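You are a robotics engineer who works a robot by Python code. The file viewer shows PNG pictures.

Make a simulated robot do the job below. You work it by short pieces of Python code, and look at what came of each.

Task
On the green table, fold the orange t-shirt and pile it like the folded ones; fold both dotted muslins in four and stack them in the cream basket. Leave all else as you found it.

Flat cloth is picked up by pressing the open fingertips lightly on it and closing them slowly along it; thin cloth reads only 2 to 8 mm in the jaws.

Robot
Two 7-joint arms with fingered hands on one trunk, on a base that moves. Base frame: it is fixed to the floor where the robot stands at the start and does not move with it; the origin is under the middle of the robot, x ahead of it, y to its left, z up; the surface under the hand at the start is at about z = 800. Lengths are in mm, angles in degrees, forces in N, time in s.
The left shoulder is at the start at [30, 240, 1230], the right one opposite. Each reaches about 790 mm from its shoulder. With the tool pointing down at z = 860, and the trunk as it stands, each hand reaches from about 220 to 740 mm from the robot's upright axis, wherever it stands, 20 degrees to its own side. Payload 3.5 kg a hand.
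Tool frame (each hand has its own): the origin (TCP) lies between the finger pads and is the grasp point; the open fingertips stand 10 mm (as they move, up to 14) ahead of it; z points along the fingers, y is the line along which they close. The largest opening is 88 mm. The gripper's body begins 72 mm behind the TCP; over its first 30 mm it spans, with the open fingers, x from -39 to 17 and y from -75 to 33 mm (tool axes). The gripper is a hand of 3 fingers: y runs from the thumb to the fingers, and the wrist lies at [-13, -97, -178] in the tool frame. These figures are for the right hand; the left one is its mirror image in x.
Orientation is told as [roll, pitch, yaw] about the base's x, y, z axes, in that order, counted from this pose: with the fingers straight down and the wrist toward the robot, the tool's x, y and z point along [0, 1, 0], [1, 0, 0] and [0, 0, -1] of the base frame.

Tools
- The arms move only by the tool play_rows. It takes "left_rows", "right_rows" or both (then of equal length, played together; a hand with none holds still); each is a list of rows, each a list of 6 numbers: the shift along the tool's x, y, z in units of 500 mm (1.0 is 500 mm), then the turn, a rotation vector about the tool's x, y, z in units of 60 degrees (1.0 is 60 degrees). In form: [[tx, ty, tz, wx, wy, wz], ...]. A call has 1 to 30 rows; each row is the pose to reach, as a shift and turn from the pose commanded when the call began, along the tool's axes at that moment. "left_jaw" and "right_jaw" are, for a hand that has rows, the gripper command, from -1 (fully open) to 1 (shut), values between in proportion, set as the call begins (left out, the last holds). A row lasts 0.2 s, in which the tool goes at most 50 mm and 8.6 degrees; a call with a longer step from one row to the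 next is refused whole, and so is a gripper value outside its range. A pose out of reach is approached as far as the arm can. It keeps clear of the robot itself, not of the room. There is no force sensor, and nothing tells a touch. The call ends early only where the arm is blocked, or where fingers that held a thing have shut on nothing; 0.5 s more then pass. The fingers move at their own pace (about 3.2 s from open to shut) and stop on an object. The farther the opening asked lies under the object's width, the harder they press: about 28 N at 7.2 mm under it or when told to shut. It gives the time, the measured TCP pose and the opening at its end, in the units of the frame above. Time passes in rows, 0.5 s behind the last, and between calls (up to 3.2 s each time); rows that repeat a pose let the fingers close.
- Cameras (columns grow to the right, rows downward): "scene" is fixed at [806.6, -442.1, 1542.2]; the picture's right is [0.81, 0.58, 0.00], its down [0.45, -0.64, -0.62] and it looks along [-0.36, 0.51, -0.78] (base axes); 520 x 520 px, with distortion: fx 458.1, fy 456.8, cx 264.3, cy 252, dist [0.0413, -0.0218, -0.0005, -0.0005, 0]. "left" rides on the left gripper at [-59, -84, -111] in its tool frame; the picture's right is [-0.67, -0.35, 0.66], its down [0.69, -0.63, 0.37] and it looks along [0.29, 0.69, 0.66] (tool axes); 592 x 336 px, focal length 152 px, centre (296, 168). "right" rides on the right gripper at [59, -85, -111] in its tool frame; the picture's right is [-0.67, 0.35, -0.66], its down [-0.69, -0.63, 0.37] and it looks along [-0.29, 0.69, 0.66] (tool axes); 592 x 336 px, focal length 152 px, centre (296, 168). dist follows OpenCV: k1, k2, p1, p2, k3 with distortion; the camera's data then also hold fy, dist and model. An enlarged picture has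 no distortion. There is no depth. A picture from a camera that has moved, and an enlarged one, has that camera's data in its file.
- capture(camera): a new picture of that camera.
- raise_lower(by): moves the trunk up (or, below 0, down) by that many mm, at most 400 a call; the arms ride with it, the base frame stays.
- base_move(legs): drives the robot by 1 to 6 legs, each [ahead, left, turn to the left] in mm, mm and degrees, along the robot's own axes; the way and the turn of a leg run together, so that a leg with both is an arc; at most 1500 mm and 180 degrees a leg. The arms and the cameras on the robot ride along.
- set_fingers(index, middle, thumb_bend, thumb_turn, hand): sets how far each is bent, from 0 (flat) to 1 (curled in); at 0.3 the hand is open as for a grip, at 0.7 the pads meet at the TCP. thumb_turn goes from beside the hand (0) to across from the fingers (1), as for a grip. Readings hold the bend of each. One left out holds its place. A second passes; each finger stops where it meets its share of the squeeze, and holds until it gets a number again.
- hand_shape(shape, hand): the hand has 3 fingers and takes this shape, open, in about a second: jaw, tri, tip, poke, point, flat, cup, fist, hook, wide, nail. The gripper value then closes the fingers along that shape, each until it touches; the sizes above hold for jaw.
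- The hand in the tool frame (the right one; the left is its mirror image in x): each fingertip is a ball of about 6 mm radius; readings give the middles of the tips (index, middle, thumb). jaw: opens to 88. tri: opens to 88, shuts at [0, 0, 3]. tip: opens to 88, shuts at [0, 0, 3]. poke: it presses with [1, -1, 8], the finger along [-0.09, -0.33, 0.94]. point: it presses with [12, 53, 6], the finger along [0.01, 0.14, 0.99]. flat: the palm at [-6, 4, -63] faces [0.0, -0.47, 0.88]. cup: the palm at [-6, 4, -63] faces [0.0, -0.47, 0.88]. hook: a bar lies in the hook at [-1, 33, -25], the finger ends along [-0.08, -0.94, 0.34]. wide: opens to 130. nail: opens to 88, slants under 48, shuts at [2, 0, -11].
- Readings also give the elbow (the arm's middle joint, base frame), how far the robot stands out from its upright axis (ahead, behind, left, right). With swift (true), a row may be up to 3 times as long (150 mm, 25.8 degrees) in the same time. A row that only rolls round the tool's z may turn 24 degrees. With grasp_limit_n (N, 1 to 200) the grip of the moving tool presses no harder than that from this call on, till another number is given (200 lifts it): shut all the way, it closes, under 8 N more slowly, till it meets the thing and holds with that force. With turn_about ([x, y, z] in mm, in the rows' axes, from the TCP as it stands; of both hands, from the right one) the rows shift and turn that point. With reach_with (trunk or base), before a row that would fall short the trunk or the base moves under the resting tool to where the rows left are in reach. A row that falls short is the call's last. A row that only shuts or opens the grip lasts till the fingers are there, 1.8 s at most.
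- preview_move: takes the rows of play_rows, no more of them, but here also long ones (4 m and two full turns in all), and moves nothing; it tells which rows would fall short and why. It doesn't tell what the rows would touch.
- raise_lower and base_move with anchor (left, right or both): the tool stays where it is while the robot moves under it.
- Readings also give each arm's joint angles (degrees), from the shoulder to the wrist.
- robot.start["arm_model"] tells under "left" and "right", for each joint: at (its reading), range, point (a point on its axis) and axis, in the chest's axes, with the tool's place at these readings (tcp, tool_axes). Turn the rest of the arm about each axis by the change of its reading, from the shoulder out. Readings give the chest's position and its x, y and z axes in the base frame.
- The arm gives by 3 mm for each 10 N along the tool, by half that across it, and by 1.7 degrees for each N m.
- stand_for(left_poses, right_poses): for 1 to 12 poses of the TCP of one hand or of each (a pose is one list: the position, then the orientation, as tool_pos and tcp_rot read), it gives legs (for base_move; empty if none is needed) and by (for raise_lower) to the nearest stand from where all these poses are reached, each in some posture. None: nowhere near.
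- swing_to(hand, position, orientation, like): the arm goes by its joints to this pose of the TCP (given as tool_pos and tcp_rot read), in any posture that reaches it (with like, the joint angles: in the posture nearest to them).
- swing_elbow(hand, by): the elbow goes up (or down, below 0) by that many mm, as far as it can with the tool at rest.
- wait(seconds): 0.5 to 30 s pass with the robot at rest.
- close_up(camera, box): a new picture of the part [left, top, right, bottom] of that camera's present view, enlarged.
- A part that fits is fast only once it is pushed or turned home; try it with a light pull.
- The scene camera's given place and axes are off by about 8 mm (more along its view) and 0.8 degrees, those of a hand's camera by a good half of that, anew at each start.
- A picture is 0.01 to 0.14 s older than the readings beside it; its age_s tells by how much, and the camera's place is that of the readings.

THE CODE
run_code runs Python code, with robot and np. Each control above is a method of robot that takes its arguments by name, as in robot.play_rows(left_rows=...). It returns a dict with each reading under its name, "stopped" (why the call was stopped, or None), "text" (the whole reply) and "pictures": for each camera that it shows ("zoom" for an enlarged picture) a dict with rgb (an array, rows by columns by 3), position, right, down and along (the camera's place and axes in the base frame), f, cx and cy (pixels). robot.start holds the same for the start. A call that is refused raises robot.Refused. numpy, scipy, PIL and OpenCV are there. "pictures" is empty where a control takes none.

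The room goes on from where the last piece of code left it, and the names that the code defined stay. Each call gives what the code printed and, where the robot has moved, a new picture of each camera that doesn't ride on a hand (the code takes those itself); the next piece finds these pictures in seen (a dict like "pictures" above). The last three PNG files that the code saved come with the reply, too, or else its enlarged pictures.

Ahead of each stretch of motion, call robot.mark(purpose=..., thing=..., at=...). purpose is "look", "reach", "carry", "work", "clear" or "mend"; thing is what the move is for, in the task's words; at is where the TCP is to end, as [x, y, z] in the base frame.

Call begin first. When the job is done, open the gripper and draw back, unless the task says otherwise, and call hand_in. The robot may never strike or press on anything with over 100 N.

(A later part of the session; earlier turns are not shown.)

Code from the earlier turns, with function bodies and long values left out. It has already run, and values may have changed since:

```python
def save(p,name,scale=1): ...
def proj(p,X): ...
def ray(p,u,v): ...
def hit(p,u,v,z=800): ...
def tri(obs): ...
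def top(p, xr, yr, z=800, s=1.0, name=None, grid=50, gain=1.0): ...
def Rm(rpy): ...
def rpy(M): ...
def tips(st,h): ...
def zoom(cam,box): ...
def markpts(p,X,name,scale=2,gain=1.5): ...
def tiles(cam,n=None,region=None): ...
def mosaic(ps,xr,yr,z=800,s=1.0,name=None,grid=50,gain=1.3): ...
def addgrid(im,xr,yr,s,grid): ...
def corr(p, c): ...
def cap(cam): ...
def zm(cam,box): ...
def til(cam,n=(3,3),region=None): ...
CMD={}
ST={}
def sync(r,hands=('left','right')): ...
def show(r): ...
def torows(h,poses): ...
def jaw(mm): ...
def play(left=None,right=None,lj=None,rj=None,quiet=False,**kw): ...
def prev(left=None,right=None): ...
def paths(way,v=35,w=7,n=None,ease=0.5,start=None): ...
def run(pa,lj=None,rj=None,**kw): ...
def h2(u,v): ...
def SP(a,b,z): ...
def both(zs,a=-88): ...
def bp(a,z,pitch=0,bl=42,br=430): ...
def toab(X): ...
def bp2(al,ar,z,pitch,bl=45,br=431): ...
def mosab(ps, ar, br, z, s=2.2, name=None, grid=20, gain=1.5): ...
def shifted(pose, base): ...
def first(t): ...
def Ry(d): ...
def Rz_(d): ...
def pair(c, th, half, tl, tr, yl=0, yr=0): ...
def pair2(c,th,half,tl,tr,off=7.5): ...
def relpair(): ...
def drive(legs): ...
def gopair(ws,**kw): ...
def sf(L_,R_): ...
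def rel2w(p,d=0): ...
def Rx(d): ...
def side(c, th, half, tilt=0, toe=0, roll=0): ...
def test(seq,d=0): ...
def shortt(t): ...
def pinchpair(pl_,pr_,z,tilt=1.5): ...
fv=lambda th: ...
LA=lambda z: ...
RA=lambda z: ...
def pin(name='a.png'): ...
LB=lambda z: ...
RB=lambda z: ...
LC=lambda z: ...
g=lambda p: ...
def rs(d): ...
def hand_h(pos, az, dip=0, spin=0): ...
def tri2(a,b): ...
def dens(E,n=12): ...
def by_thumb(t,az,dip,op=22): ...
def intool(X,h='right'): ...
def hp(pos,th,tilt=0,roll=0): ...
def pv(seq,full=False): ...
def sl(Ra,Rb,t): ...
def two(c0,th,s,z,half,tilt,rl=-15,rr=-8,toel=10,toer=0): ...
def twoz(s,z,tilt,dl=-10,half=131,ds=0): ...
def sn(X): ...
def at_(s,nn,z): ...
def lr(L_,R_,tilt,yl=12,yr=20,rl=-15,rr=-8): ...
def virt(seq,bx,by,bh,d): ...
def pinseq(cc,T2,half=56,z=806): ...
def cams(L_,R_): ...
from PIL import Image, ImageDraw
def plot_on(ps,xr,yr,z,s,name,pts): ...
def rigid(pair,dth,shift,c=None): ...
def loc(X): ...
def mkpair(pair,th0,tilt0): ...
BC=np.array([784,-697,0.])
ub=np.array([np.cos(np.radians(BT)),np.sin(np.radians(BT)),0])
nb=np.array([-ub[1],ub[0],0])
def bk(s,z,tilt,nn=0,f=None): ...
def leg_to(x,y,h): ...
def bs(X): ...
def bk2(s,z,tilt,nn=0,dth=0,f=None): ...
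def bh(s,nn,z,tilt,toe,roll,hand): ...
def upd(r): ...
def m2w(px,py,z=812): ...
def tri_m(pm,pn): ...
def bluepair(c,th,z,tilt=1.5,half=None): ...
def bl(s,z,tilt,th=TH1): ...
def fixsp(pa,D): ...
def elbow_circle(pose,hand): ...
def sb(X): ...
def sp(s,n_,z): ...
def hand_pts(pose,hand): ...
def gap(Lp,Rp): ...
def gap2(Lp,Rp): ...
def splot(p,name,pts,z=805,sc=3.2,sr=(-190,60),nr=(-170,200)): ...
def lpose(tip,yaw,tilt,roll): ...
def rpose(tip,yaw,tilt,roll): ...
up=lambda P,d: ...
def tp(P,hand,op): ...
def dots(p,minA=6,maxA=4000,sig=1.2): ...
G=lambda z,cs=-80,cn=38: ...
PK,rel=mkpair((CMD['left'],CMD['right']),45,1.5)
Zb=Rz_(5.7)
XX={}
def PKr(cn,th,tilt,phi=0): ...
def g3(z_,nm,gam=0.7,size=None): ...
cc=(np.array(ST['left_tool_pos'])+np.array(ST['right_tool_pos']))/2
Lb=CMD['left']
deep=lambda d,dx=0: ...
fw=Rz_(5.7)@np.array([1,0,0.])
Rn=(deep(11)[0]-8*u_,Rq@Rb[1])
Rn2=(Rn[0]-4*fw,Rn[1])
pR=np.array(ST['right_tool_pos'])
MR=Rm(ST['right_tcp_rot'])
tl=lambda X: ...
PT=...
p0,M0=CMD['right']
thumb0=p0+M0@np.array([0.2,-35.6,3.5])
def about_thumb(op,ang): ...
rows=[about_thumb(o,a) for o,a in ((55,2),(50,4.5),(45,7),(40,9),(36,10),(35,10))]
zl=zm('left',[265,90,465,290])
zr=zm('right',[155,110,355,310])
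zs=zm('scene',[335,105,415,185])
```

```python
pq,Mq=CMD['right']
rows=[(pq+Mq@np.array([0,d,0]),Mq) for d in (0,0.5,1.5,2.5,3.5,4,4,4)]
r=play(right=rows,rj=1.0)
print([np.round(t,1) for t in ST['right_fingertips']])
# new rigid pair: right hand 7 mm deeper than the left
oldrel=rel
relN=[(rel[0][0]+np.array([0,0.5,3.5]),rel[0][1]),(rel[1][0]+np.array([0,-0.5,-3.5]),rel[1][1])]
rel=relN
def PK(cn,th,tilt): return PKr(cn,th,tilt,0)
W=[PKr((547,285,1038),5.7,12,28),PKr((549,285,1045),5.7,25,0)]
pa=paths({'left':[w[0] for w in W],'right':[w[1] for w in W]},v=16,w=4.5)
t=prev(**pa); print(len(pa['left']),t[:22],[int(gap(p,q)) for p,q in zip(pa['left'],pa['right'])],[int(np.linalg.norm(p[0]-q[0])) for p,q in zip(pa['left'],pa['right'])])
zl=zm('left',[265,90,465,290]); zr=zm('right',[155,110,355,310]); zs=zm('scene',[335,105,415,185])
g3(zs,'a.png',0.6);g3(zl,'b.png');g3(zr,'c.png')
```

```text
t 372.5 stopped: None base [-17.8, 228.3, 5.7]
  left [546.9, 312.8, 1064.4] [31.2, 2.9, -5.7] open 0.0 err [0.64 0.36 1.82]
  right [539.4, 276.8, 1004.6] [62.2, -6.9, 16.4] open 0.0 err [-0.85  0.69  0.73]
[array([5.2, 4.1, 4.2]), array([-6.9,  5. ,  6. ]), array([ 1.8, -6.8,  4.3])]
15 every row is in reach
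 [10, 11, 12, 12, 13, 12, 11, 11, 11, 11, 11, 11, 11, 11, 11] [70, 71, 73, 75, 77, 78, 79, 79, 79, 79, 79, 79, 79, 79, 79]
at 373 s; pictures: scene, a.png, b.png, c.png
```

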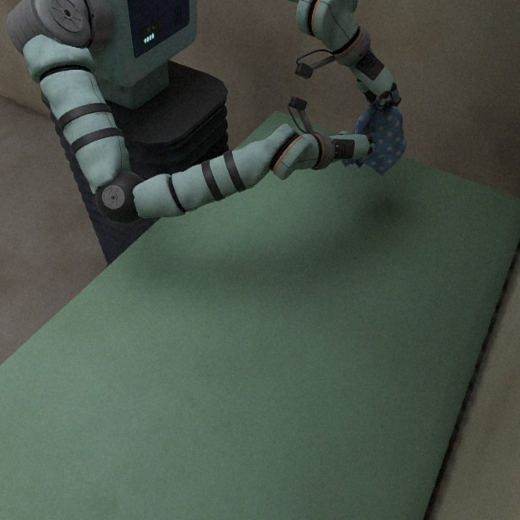

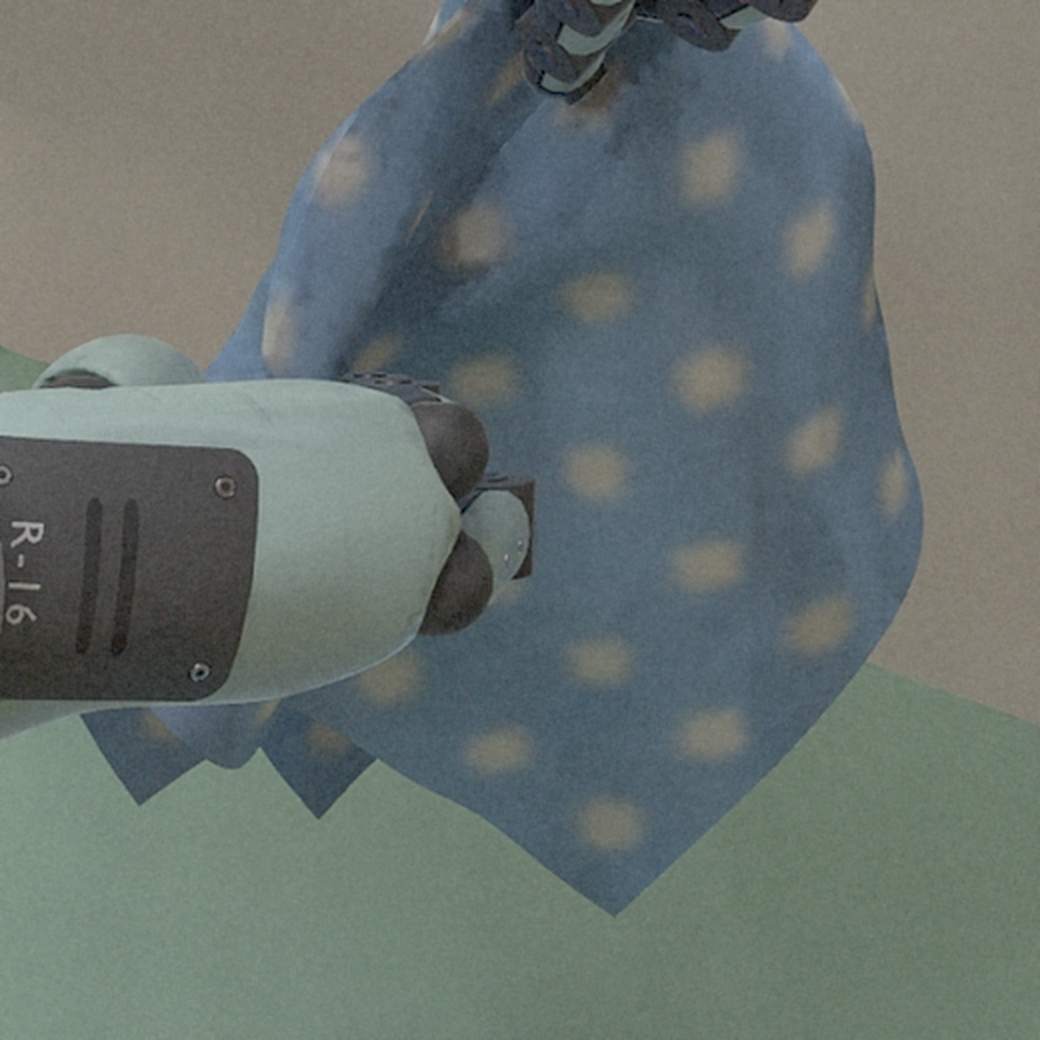

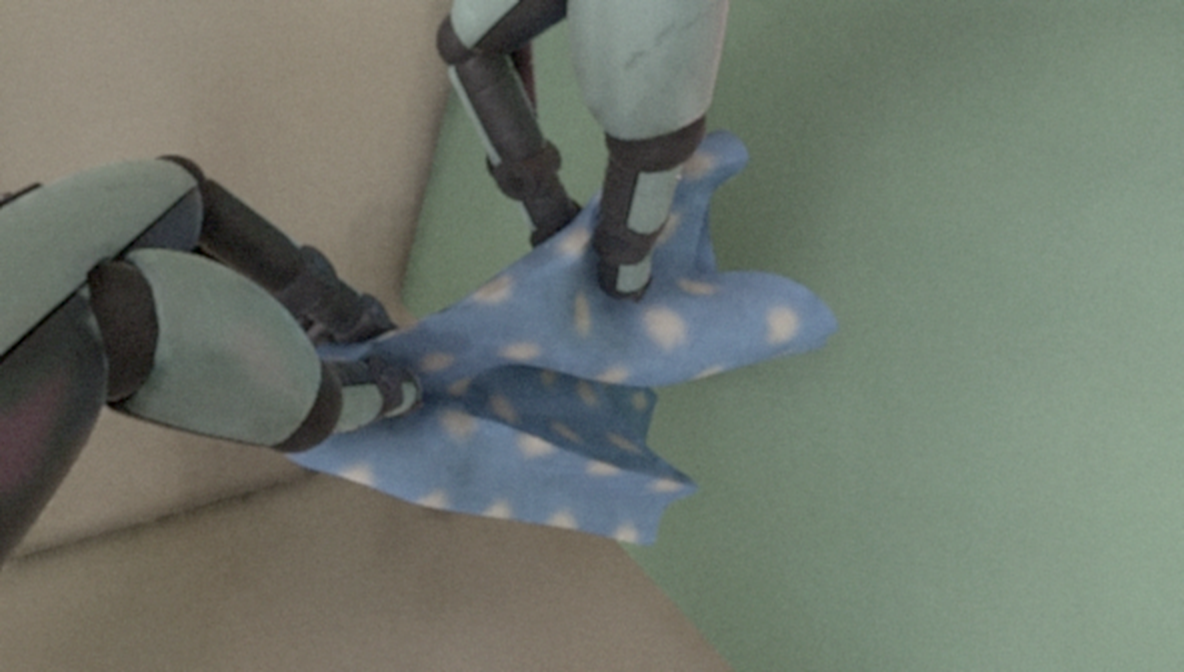

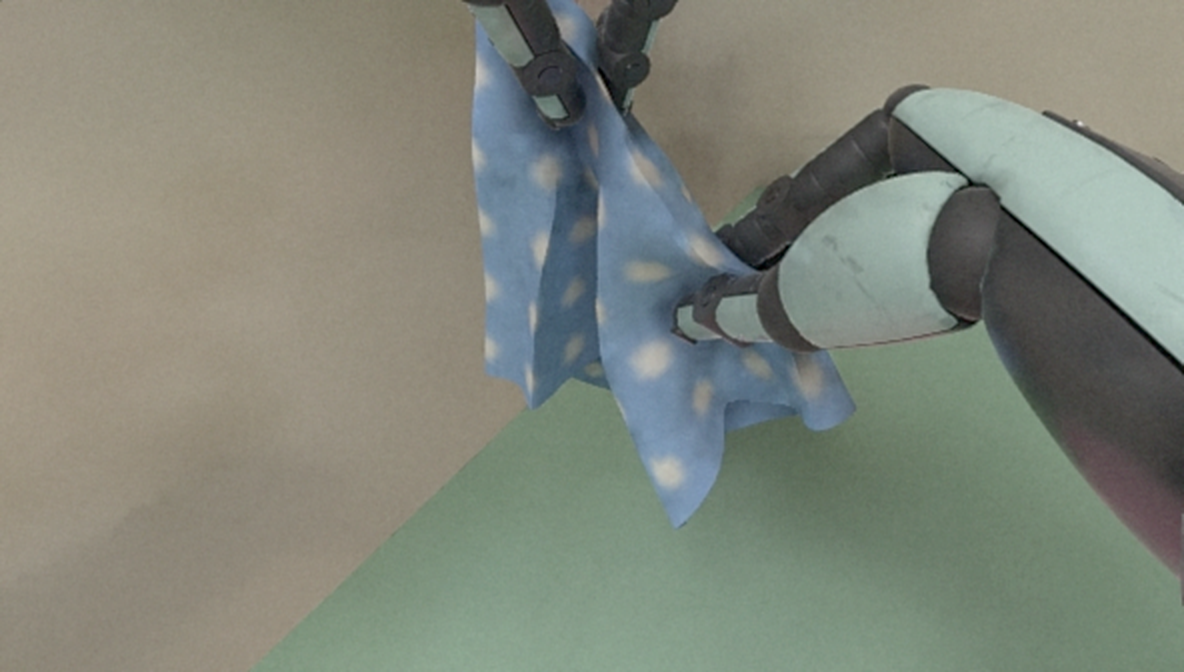

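```python
rel=[(np.array([0,36,3.5]),oldrel[0][1]),(np.array([0,-36,-3.5]),Rx(3)@oldrel[1][1])]
print([np.round(x[0],1) for x in oldrel])
W=[PKr((547,285,1038),5.7,12,28),PKr((549,285,1045),5.7,25,0)]
pa=paths({'left':[w[0] for w in W],'right':[w[1] for w in W]},v=16,w=4.5)
t=prev(**pa); gs=[int(gap(p,q)) for p,q in zip(pa['left'],pa['right'])]
print(len(pa['left']),t[:22],gs,[int(np.linalg.norm(p[0]-q[0])) for p,q in zip(pa['left'],pa['right'])])
if t.startswith('every row') and min(gs)>=3:
    robot.mark(purpose='mend',thing='blue dotted muslin',at=[float(x) for x in W[-1][1][0]])
    r=run(pa)
    zl=zm('left',[265,110,445,290]); zr=zm('right',[155,110,335,290]); zs=zm('scene',[320,100,420,200])
    g3(zs,'a.png',0.6);g3(zl,'b.png');g3(zr,'c.png')
```

```text
[array([-0., 39.,  0.]), array([ -0., -39.,   0.])]
15 every row is in reach
 [10, 10, 11, 11, 11, 11, 10, 10, 9, 9, 9, 9, 10, 10, 10] [69, 69, 70, 71, 72, 72, 72, 71, 71, 71, 71, 71, 71, 72, 72]
t 376.7 stopped: None base [-17.8, 228.3, 5.7]
  left [543.4, 321.5, 1050.3] [-9.5, -24.6, -5.4] open 0.0 err [-0.55  0.82  2.13]
  right [552.7, 250.3, 1041.9] [12.8, -25.0, 16.6] open 0.0 err [-1.35  0.98  0.07]
at 377 s; pictures: scene, a.png, b.png, c.png
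```

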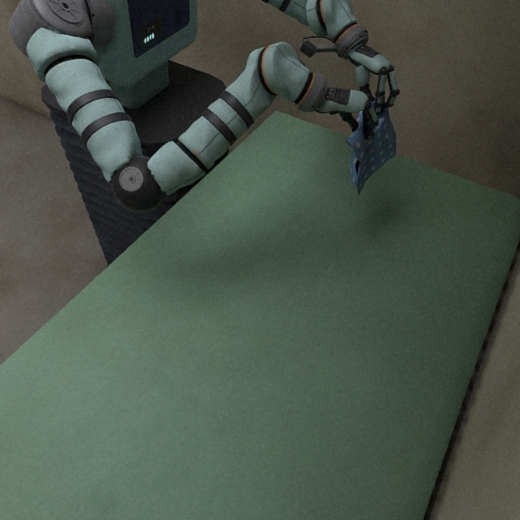

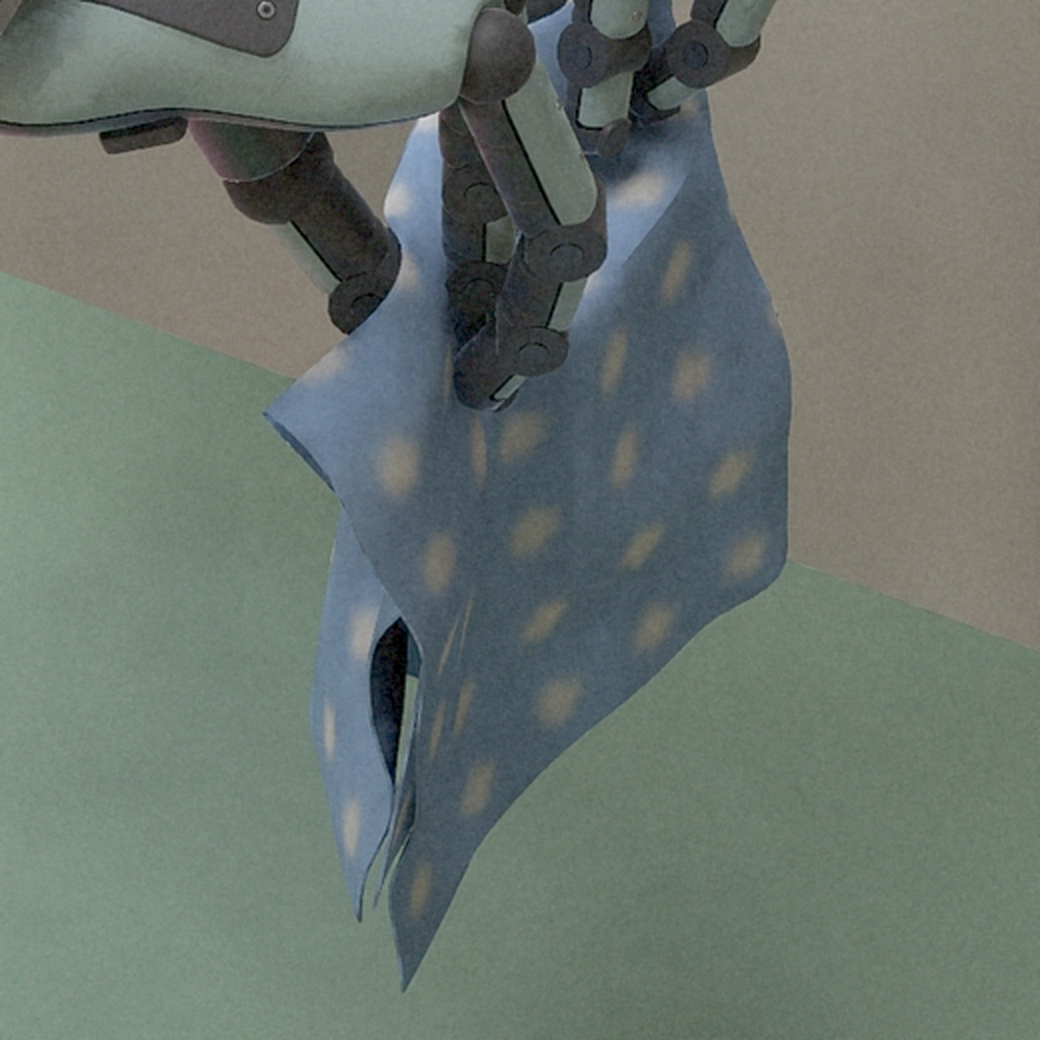

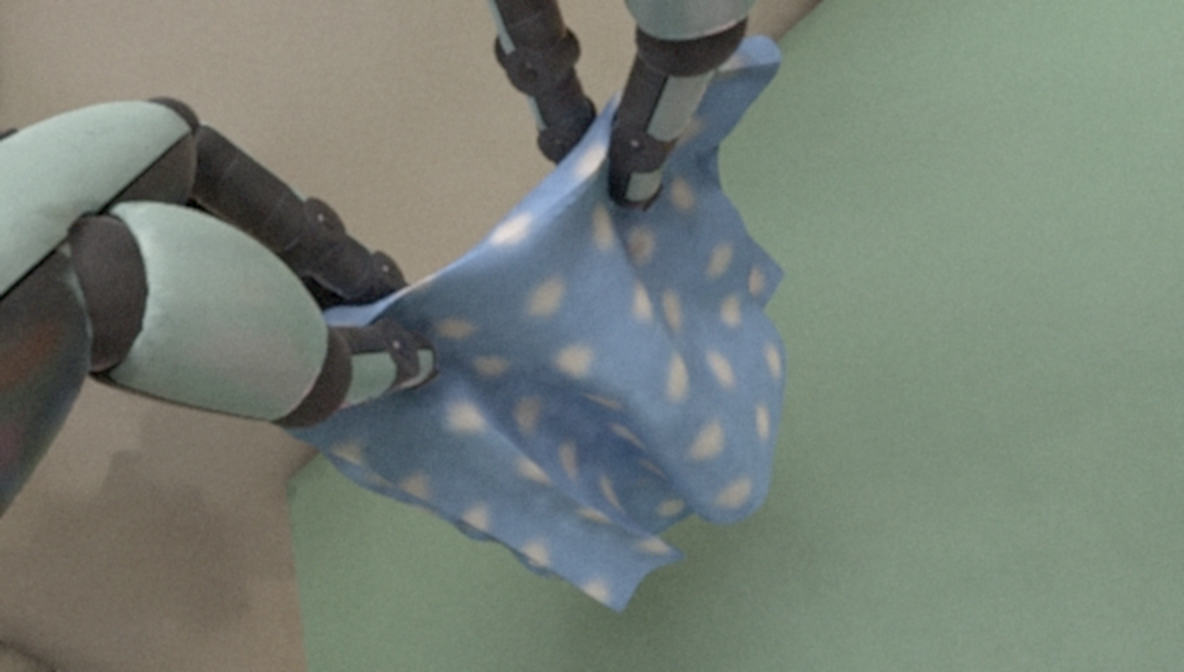

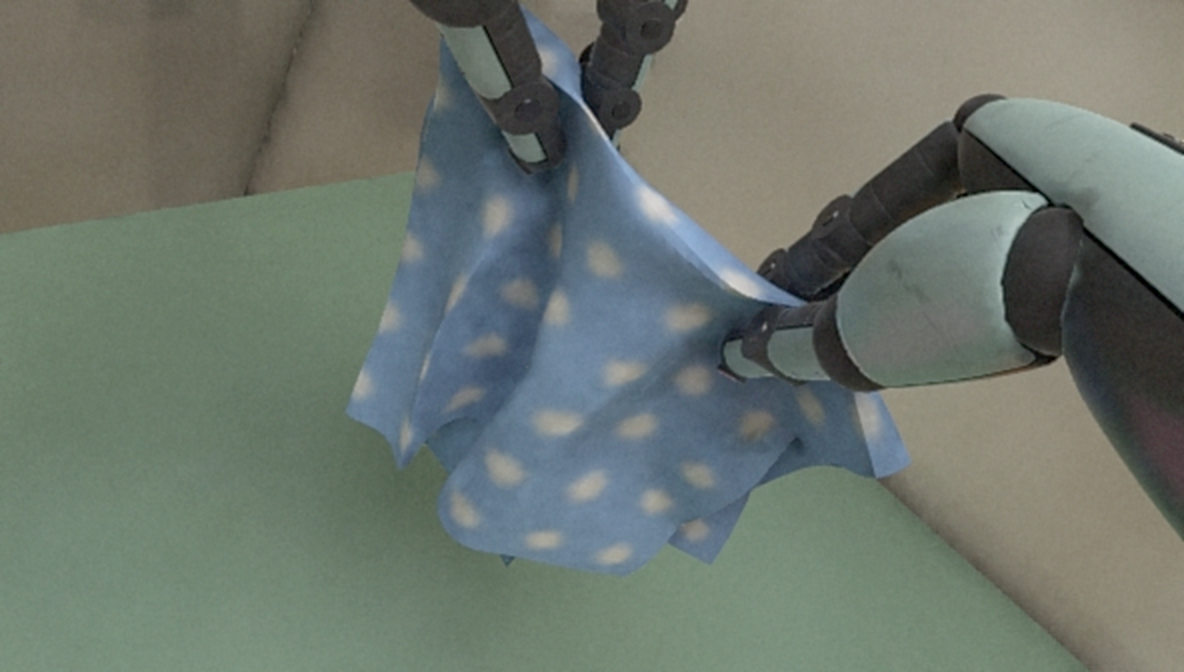

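```python
cc=(np.array(ST['left_tool_pos'])+np.array(ST['right_tool_pos']))/2
PT={'fingOuter':[(zl,784,272),(zr,711,566),(zs,403,992)],
 'thumbOuter':[(zr,632,573),(zs,360,921)],
 'tiny-s2':[(zr,508,565),(zs,376,908)],
 'C':[(zl,683,558),(zr,400,468)],'D':[(zl,620,611),(zr,347,411)],
 'c11r0':[(zl,772,360),(zr,615,553)],'c11r1':[(zl,763,421),(zr,543,540)],'c11r2':[(zl,733,493),(zr,463,510)],
 'c10r2':[(zl,707,441),(zr,503,467)],'c10r1':[(zl,720,368),(zr,587,487)],'c10r0':[(zl,730,310),(zr,655,500)],
 'c9r2':[(zl,677,378),(zr,555,423)],'c11r4':[(zl,655,545),(zr,406,437)],'c11r3?':[(zl,670,508),(zr,463,400)],
 'crestR':[(zl,778,50),(zr,895,475),(zs,265,412)],
 'c6r3':[(zl,512,228),(zr,655,205)],'c6r2':[(zl,590,160),(zr,738,283)],'c7r3':[(zl,547,297),(zr,604,260)],'c8r3':[(zl,574,360),(zr,556,305)]}
for k,o in PT.items():
    X,e=tri([(p,*h2(u,v)) for p,u,v in o]); XX[k]=X
    print(k,np.round(Zb.T@(X-cc)),np.round(e,1),'scene',np.round(proj(zs,X)[0]*2))
for z in (900,915,930): print(z,np.round(Zb.T@(hit(zr,*h2(508,565),z)-cc)),np.round(proj(zs,hit(zr,*h2(508,565),z))[0]*2),np.round(proj(zl,hit(zr,*h2(508,565),z))[0]*2))
print('fold far',[np.round(Zb.T@(hit(zs,*h2(785,575),z)-cc)) for z in (900,915,930)])
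zl2=zm('left',[325,170,425,285]); zr2=zm('right',[175,205,315,280])
g3(zl2,'b.png');g3(zr2,'c.png')
```

```text
fingOuter [  30.  -82. -111.] [2.3 2.  0.6] scene [399. 990.]
thumbOuter [  14.  -58. -119.] [0.4 0.4] scene [362. 920.]
tiny-s2 [   7.  -23. -147.] [0.3 0.3] scene [374. 908.]
C [ -17.   19. -111.] [0.8 0.8] scene [374. 609.]
D [ -14.   44. -112.] [1.1 1.1] scene [431. 554.]
c11r0 [   3.  -47. -103.] [0.6 0.6] scene [342. 802.]
c11r1 [ -11.  -27. -100.] [0.6 0.6] scene [318. 708.]
c11r2 [ -19.   -4. -102.] [0.6 0.6] scene [325. 634.]
c10r2 [-21.  -7. -75.] [0.6 0.6] scene [332. 530.]
c10r1 [ -7. -27. -78.] [0.3 0.3] scene [358. 621.]
c10r0 [  5. -45. -78.] [0.3 0.3] scene [380. 696.]
c9r2 [-20. -11. -53.] [0.4 0.4] scene [349. 447.]
c11r4 [ -16.   23. -100.] [0.6 0.6] scene [394. 558.]
c11r3? [-28.  12. -65.] [5.4 5.4] scene [345. 423.]
crestR [-17. -77.  -2.] [0.6 0.5 0.2] scene [263. 412.]
c6r3 [-21.  -0.  14.] [0. 0.] scene [425. 109.]
c6r2 [-19. -24.  11.] [0.2 0.2] scene [385. 192.]
c7r3 [-20.   3.  -7.] [0.4 0.4] scene [421. 201.]
c8r3 [-18.   7. -27.] [0.6 0.6] scene [419. 287.]
900 [   6.  -23. -146.] [371. 904.] [758. 471.]
915 [  -3.  -23. -131.] [339. 832.] [766. 465.]
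930 [ -12.  -24. -116.] [307. 759.] [776. 457.]
fold far [array([  42.,  120., -146.]), array([  46.,  100., -131.]), array([  49.,   80., -116.])]
at 377 s; pictures: b.png, c.png
```

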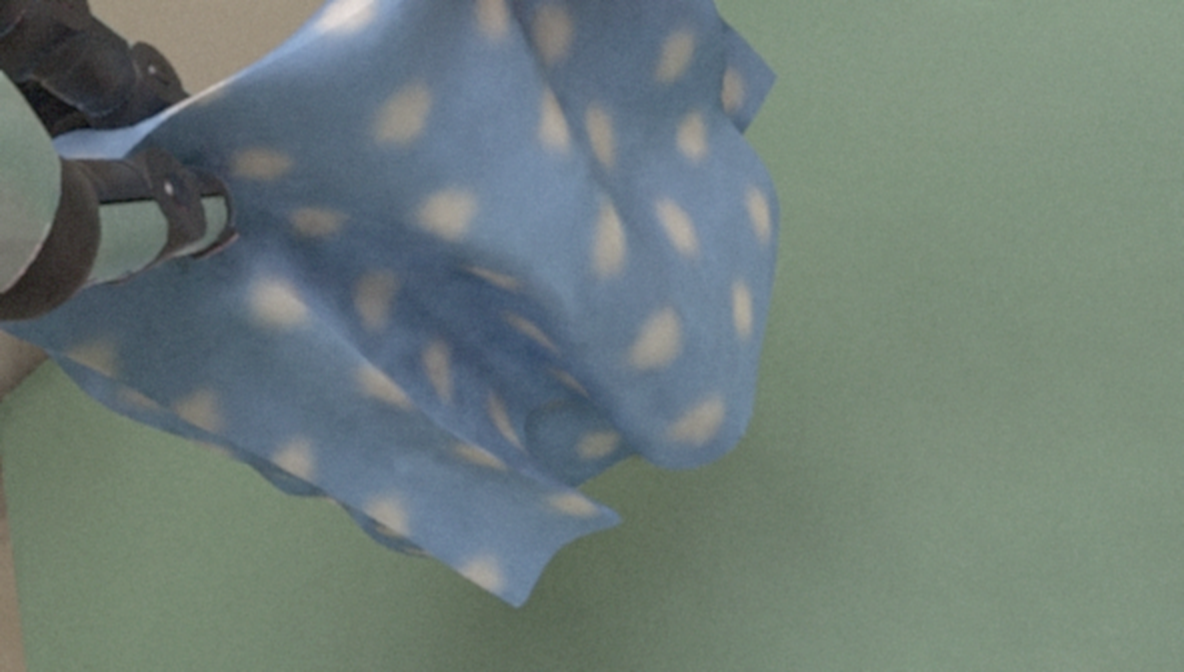

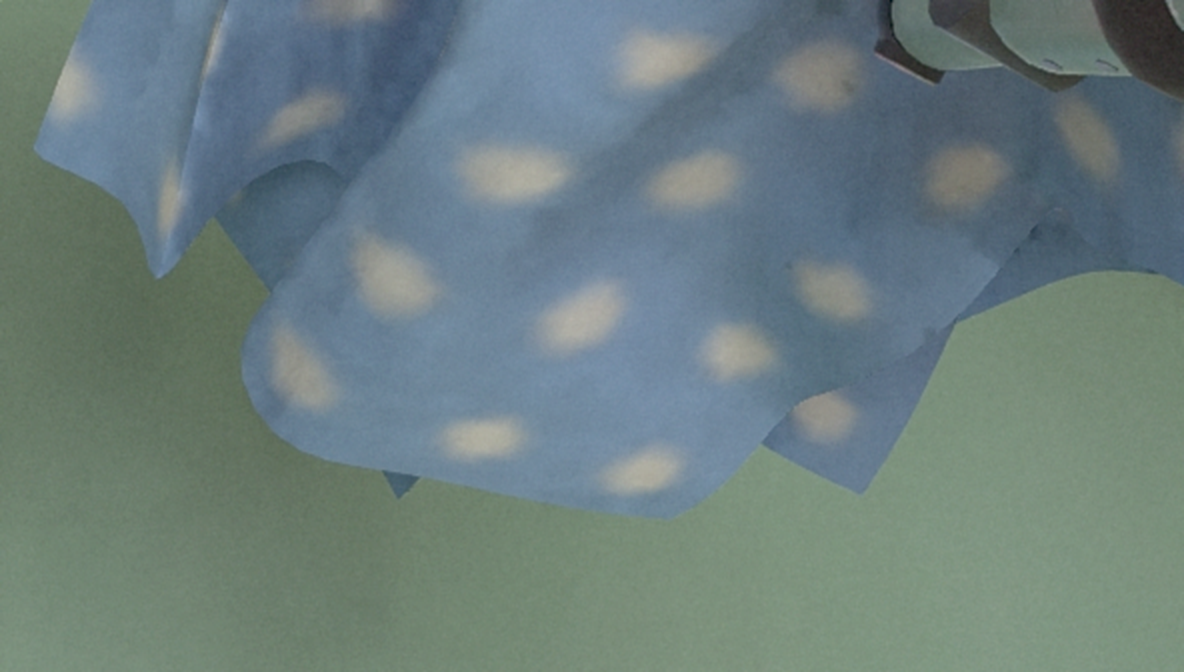

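```python
PC=np.array([785,-688,0.]); PT_=13.0
def pk2(s,z,tilt,nn=0,th=None):
    Z=Rz_(PT_); return PKr(PC+Z@np.array([s,nn,0])+[0,0,z],PT_ if th is None else th,tilt,0)
seq=[(-60,1045,32),(20,1030,38),(50,1000,41),(62,965,41),(70,940,42),(66,922,41),(48,910,37),(16,895,29),(-18,868,17),(-42,838,8)]
for bx,by,bh_ in [(78,-742,3.7),(78,-760,3.7),(78,-790,3.7),(78,-720,3.7),(66,-742,3.7)]:
    print(bx,by,bh_,pv(virt([pk2(*q,nn=10) for q in seq],bx,by,bh_,60)))
print(leg_to(78,-742,3.7),ST['stands out'],ST['trunk travel left (down, up)'])
```

```text
78 -742 3.7 OK
78 -760 3.7 OK
78 -790 3.7 R 5, 6 the arm is stretched 19.0
78 -720 3.7 OK
66 -742 3.7 R 5, 6 the arm is stretched 14.0
[16.0, -974.9, -2.0] [600.0, 250.0, 420.0, 420.0] [-257.0, 198.0]
at 377 s; pictures: scene
```

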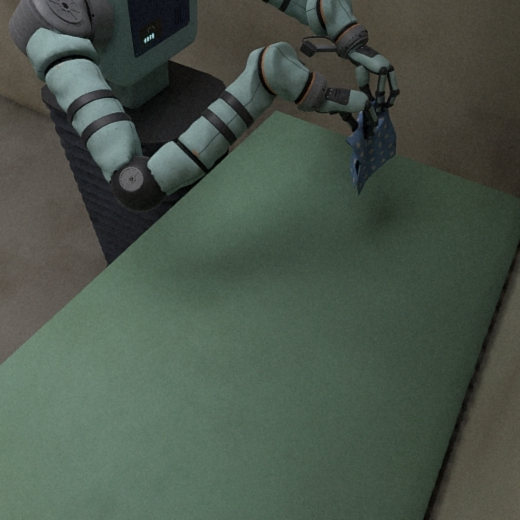

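```python
robot.mark(purpose='carry',thing='blue dotted muslin',at=[745.,-690.,838.])
r=drive([leg_to(78,-742,3.7)]); 
print(CMD['left'][0],CMD['right'][0])
pl=cap('left');pr=cap('right'); g3(pl,'b.png',0.85);g3(pr,'c.png',0.85)
```

```text
t 382.1 stopped: None base [77.6, -730.9, 3.3]
  left [639.7, -656.9, 1050.1] [-9.6, -24.5, -7.5] open 0.0 err [-3.03  5.23  1.93]
  right [646.3, -728.5, 1042.1] [12.8, -25.0, 14.5] open 0.0 err [-3.53  5.34  0.27]
[ 642.73 -662.13 1048.17] [ 649.83 -733.84 1041.83]
at 383 s; pictures: scene, b.png, c.png
```

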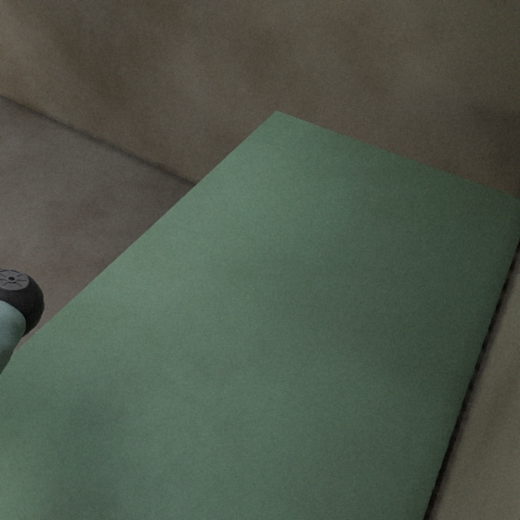

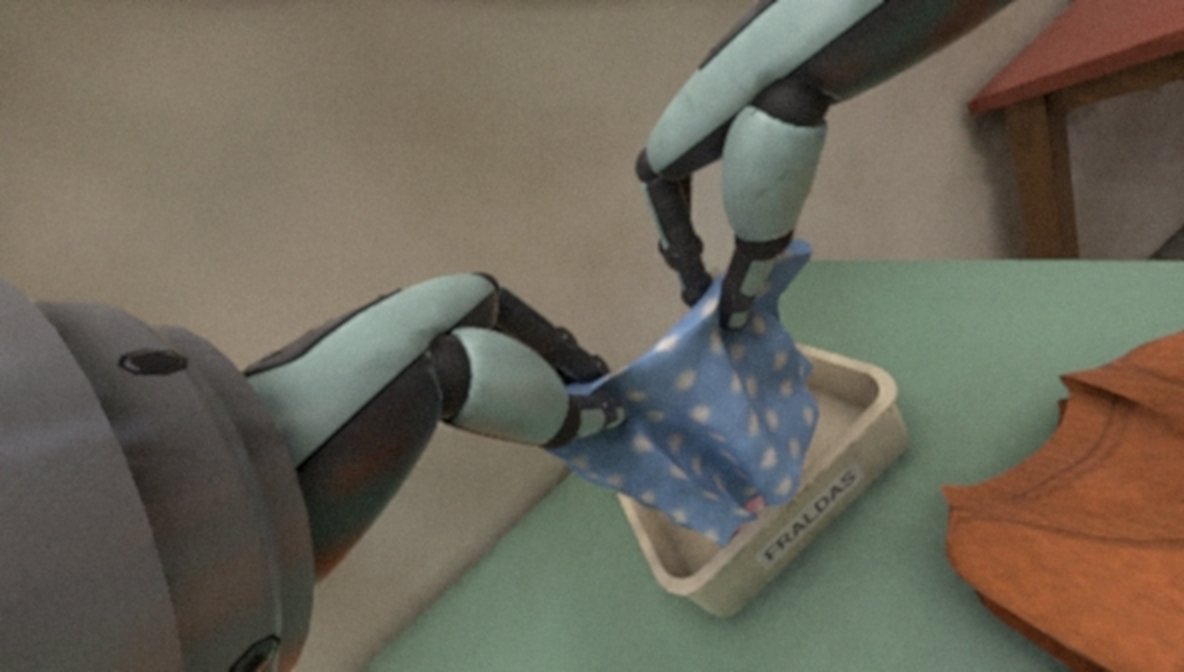

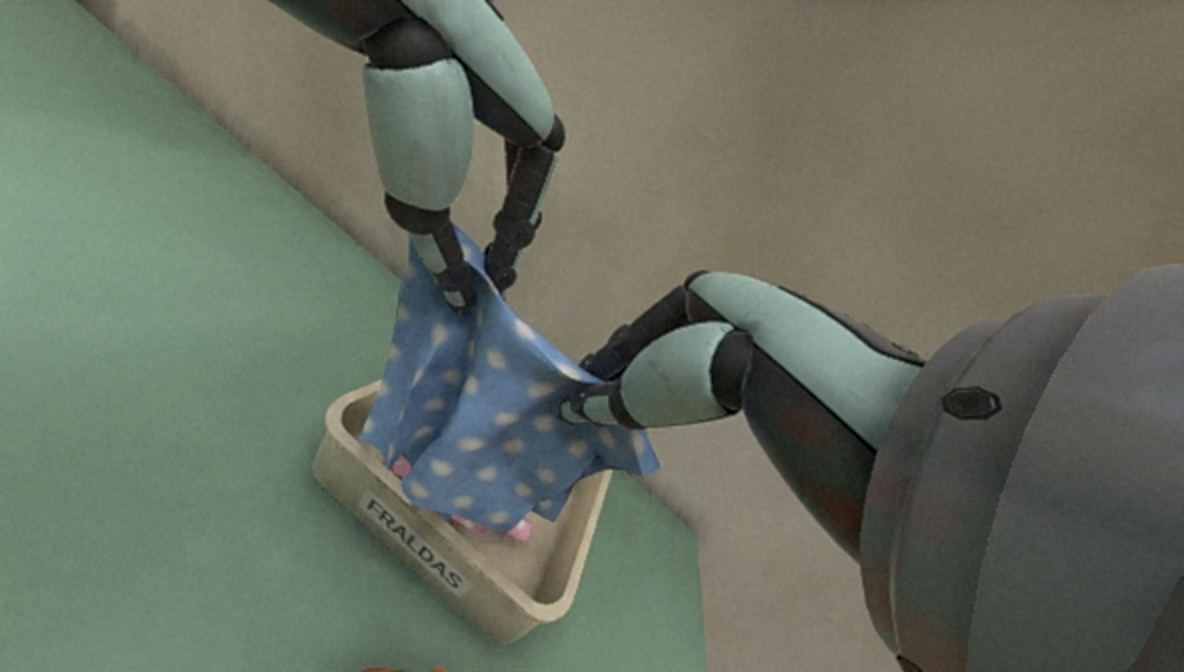

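```python
sync(r)
def overlay(p,name,gam=0.85,extra=[]):
    im=Image.fromarray(np.clip((p['rgb']/255.)**gam*255*1.1,0,255).astype(np.uint8)).resize((p['rgb'].shape[1]*2,p['rgb'].shape[0]*2),Image.LANCZOS); d=ImageDraw.Draw(im)
    def line(P,col):
        P=np.array(P); Q=np.concatenate([np.linspace(a,b,12) for a,b in zip(P[:-1],P[1:])])
        uv=proj(p,Q)*2+0.5; uv=[tuple(x) for x in uv if np.isfinite(x).all()]
        if len(uv)>1: d.line(uv,fill=col,width=1)
    line([BC+a*112*ub+b*116*nb+[0,0,870] for a,b in((1,1),(1,-1),(-1,-1),(-1,1),(1,1))],(255,0,0))
    for P,col in extra: line(P,col)
    im.save(name)
zl=zm('left',[270,110,480,320]); zr=zm('right',[140,130,350,335])
overlay(zl,'b.png');overlay(zr,'c.png')
print(ST['chest position'],ST['left_elbow'],ST['right_elbow'])
```

```text
[83.2, -727.7, 1181.5] [363.0, -361.0, 1054.0] [394.0, -1054.0, 1031.0]
at 383 s; pictures: b.png, c.png
```

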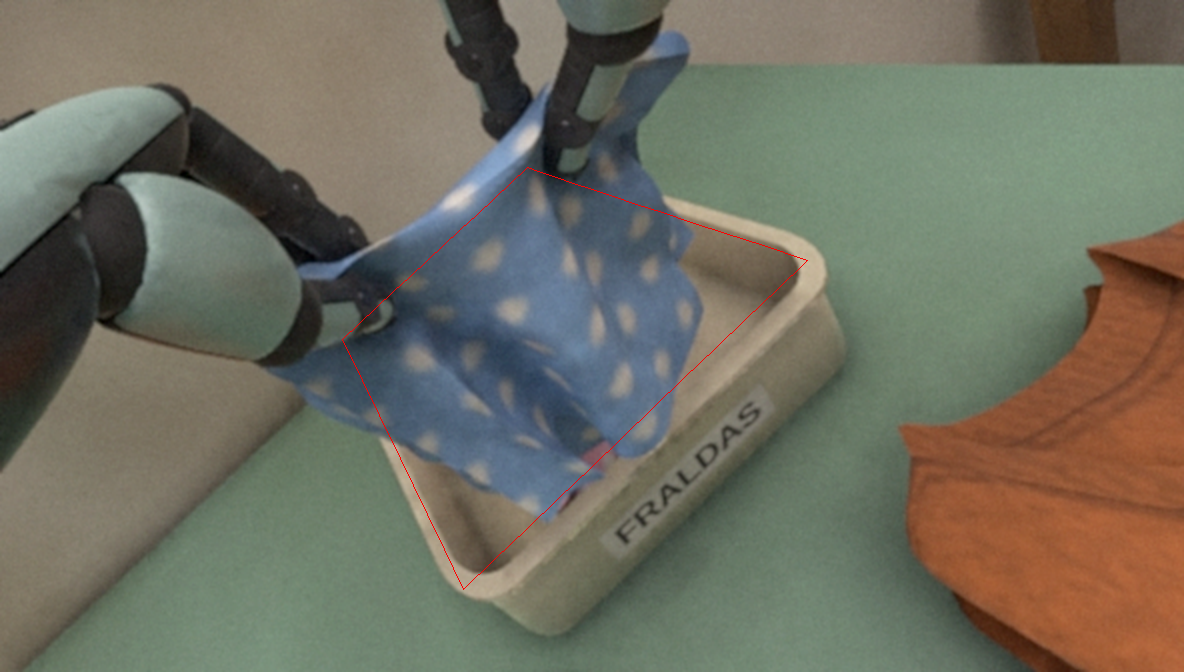

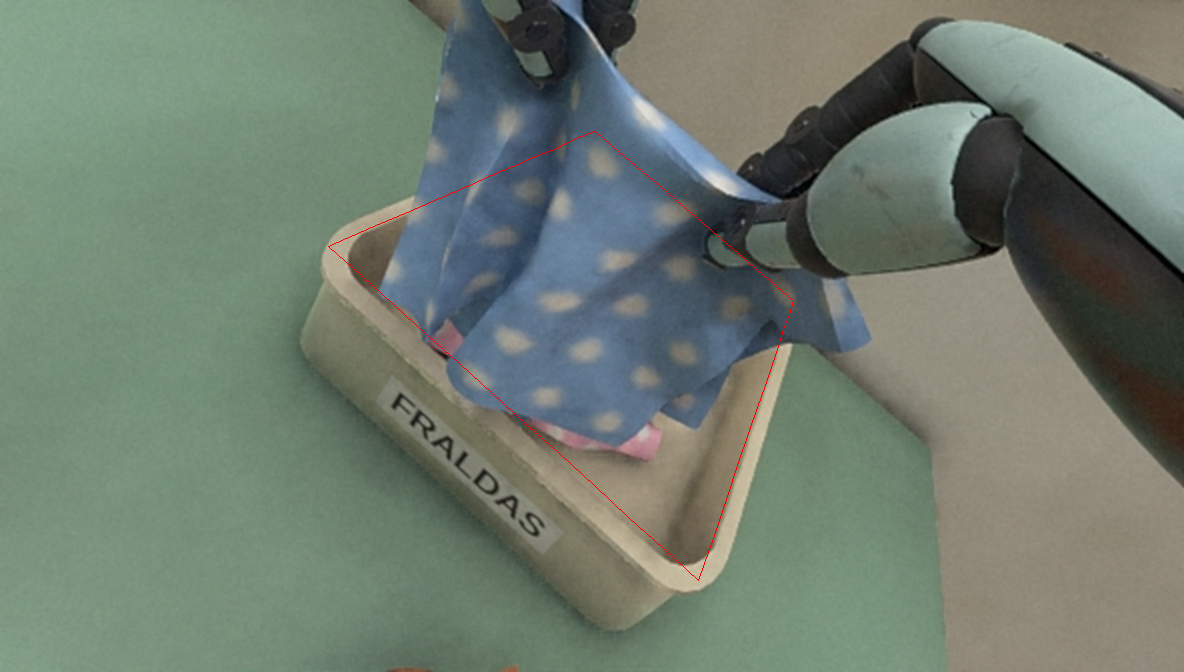

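```python
r=robot.raise_lower(by=-60,anchor='both'); upd(r); sync(r); show(r)
print(ST['chest position'],ST['left_elbow'],ST['right_elbow'])
Dn=np.linalg.norm(CMD['left'][0]-CMD['right'][0]); print(Dn, CMD['left'][0]-CMD['right'][0])
seq=[(-60,1045,32),(20,1030,38),(50,1000,41),(62,965,41),(70,940,42),(66,922,41),(48,910,37),(16,895,29),(-18,868,17),(-42,838,8)]
print(pv([pk2(*q,nn=10) for q in seq]))
zl=zm('left',[270,110,480,320]); zr=zm('right',[140,130,350,335])
overlay(zl,'b.png');overlay(zr,'c.png')
```

```text
t 384.2 stopped: None base [77.6, -730.9, 3.3]
  left [639.1, -657.9, 1051.1] [-9.5, -24.6, -7.5] open 0.0 err [0. 0. 0.]
  right [645.6, -728.9, 1043.3] [12.8, -25.1, 14.5] open 0.0 err [0. 0. 0.]
[104.0, -727.4, 1119.8] [402.0, -365.0, 1019.0] [434.0, -1045.0, 994.0]
71.72231173072993 [-6.5 71.   7.8]
OK
at 385 s; pictures: scene, b.png, c.png
```

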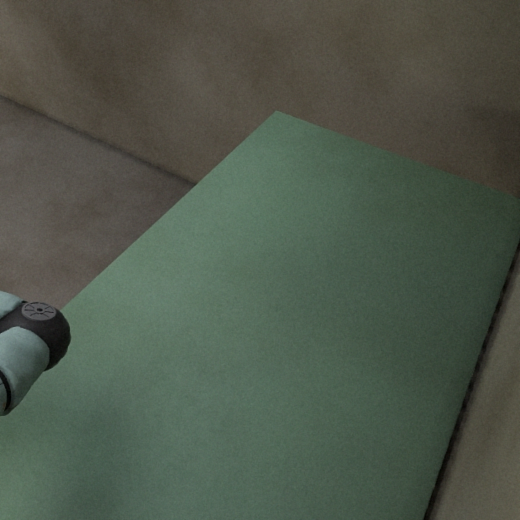

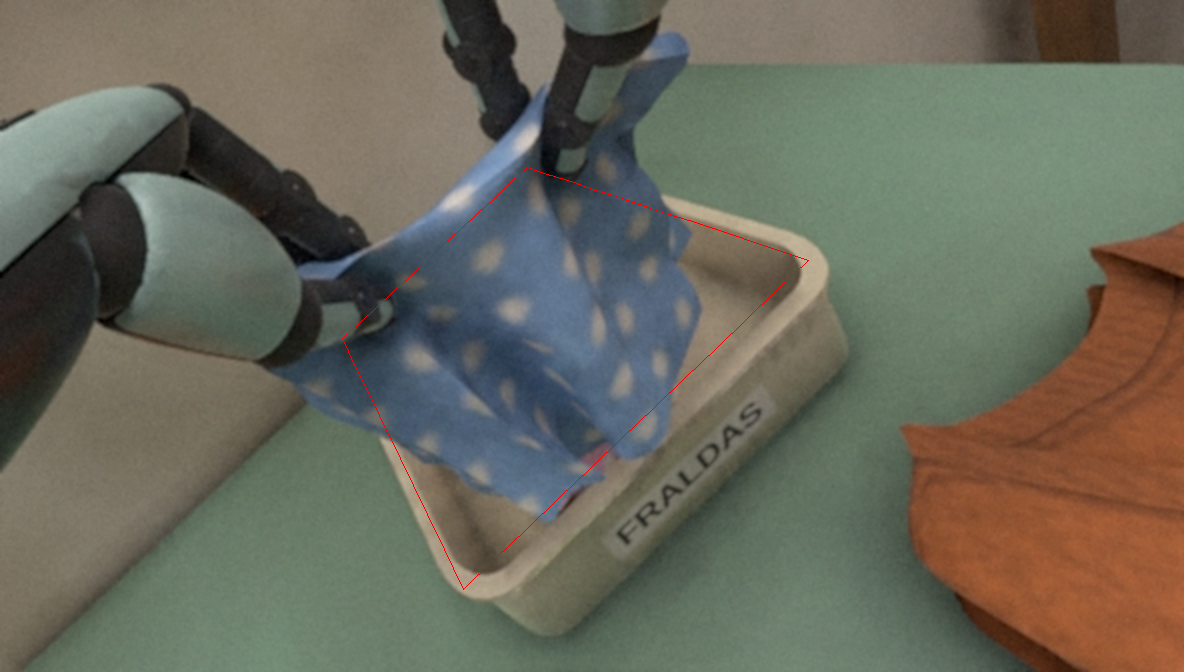

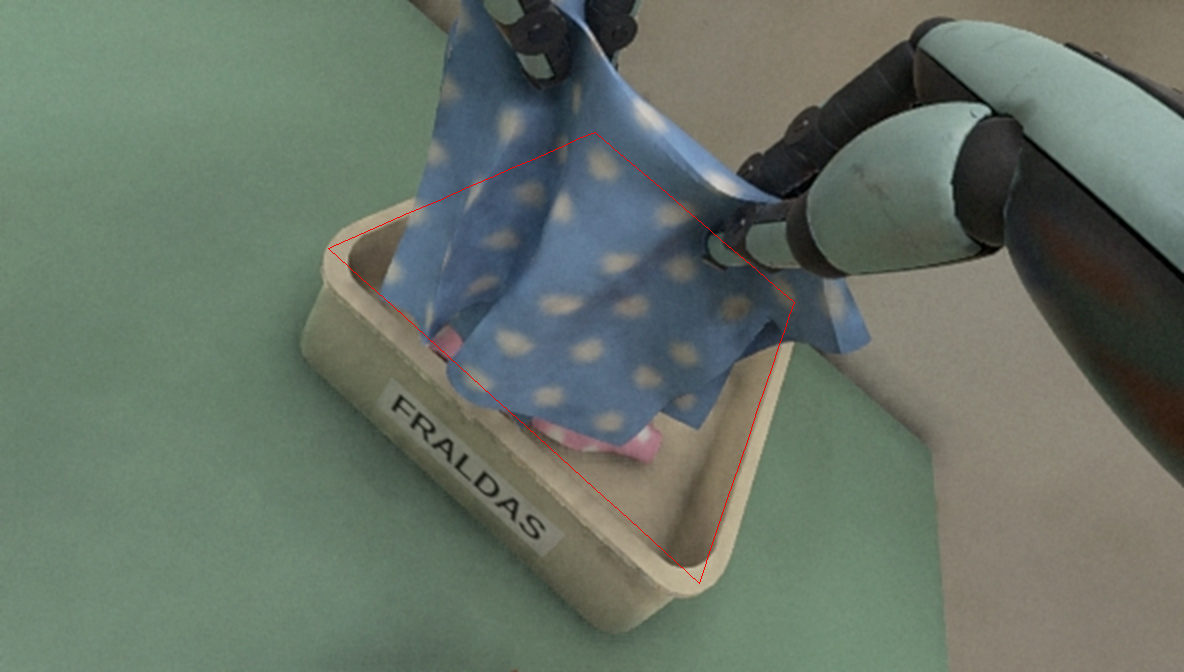

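```python
W=[pk2(*q,nn=10) for q in [(-60,1044,32),(18,1022,38),(48,996,41),(60,968,41)]]
pa=paths({'left':[w[0] for w in W],'right':[w[1] for w in W]},v=16,w=3.5); pa=fixsp(pa,72)
t=prev(**pa); print(len(pa['left']),t[:22],min(int(gap(p,q)) for p,q in zip(pa['left'],pa['right'])))
if t.startswith('every row'):
    robot.mark(purpose='carry',thing='blue dotted muslin',at=[float(x) for x in pk2(-42,838,8,nn=10)[1][0]])
    r=run(pa)
    zl=zm('left',[280,100,520,335]); zr=zm('right',[90,100,350,335])
    overlay(zl,'b.png');overlay(zr,'c.png'); print(ST['left_elbow'],ST['right_elbow'])
```

```text
18 every row is in reach
 9
t 388.5 stopped: None base [77.6, -730.9, 3.3]
  left [831.9, -630.1, 968.9] [-6.0, -39.9, 0.1] open 0.0 err [ 0.97  0.26 -1.73]
  right [853.2, -699.6, 963.6] [8.6, -40.7, 26.2] open 0.0 err [ 1.7  -0.44 -1.77]
[419.0, -419.0, 1011.0] [457.0, -972.0, 1012.0]
at 389 s; pictures: scene, b.png, c.png
```

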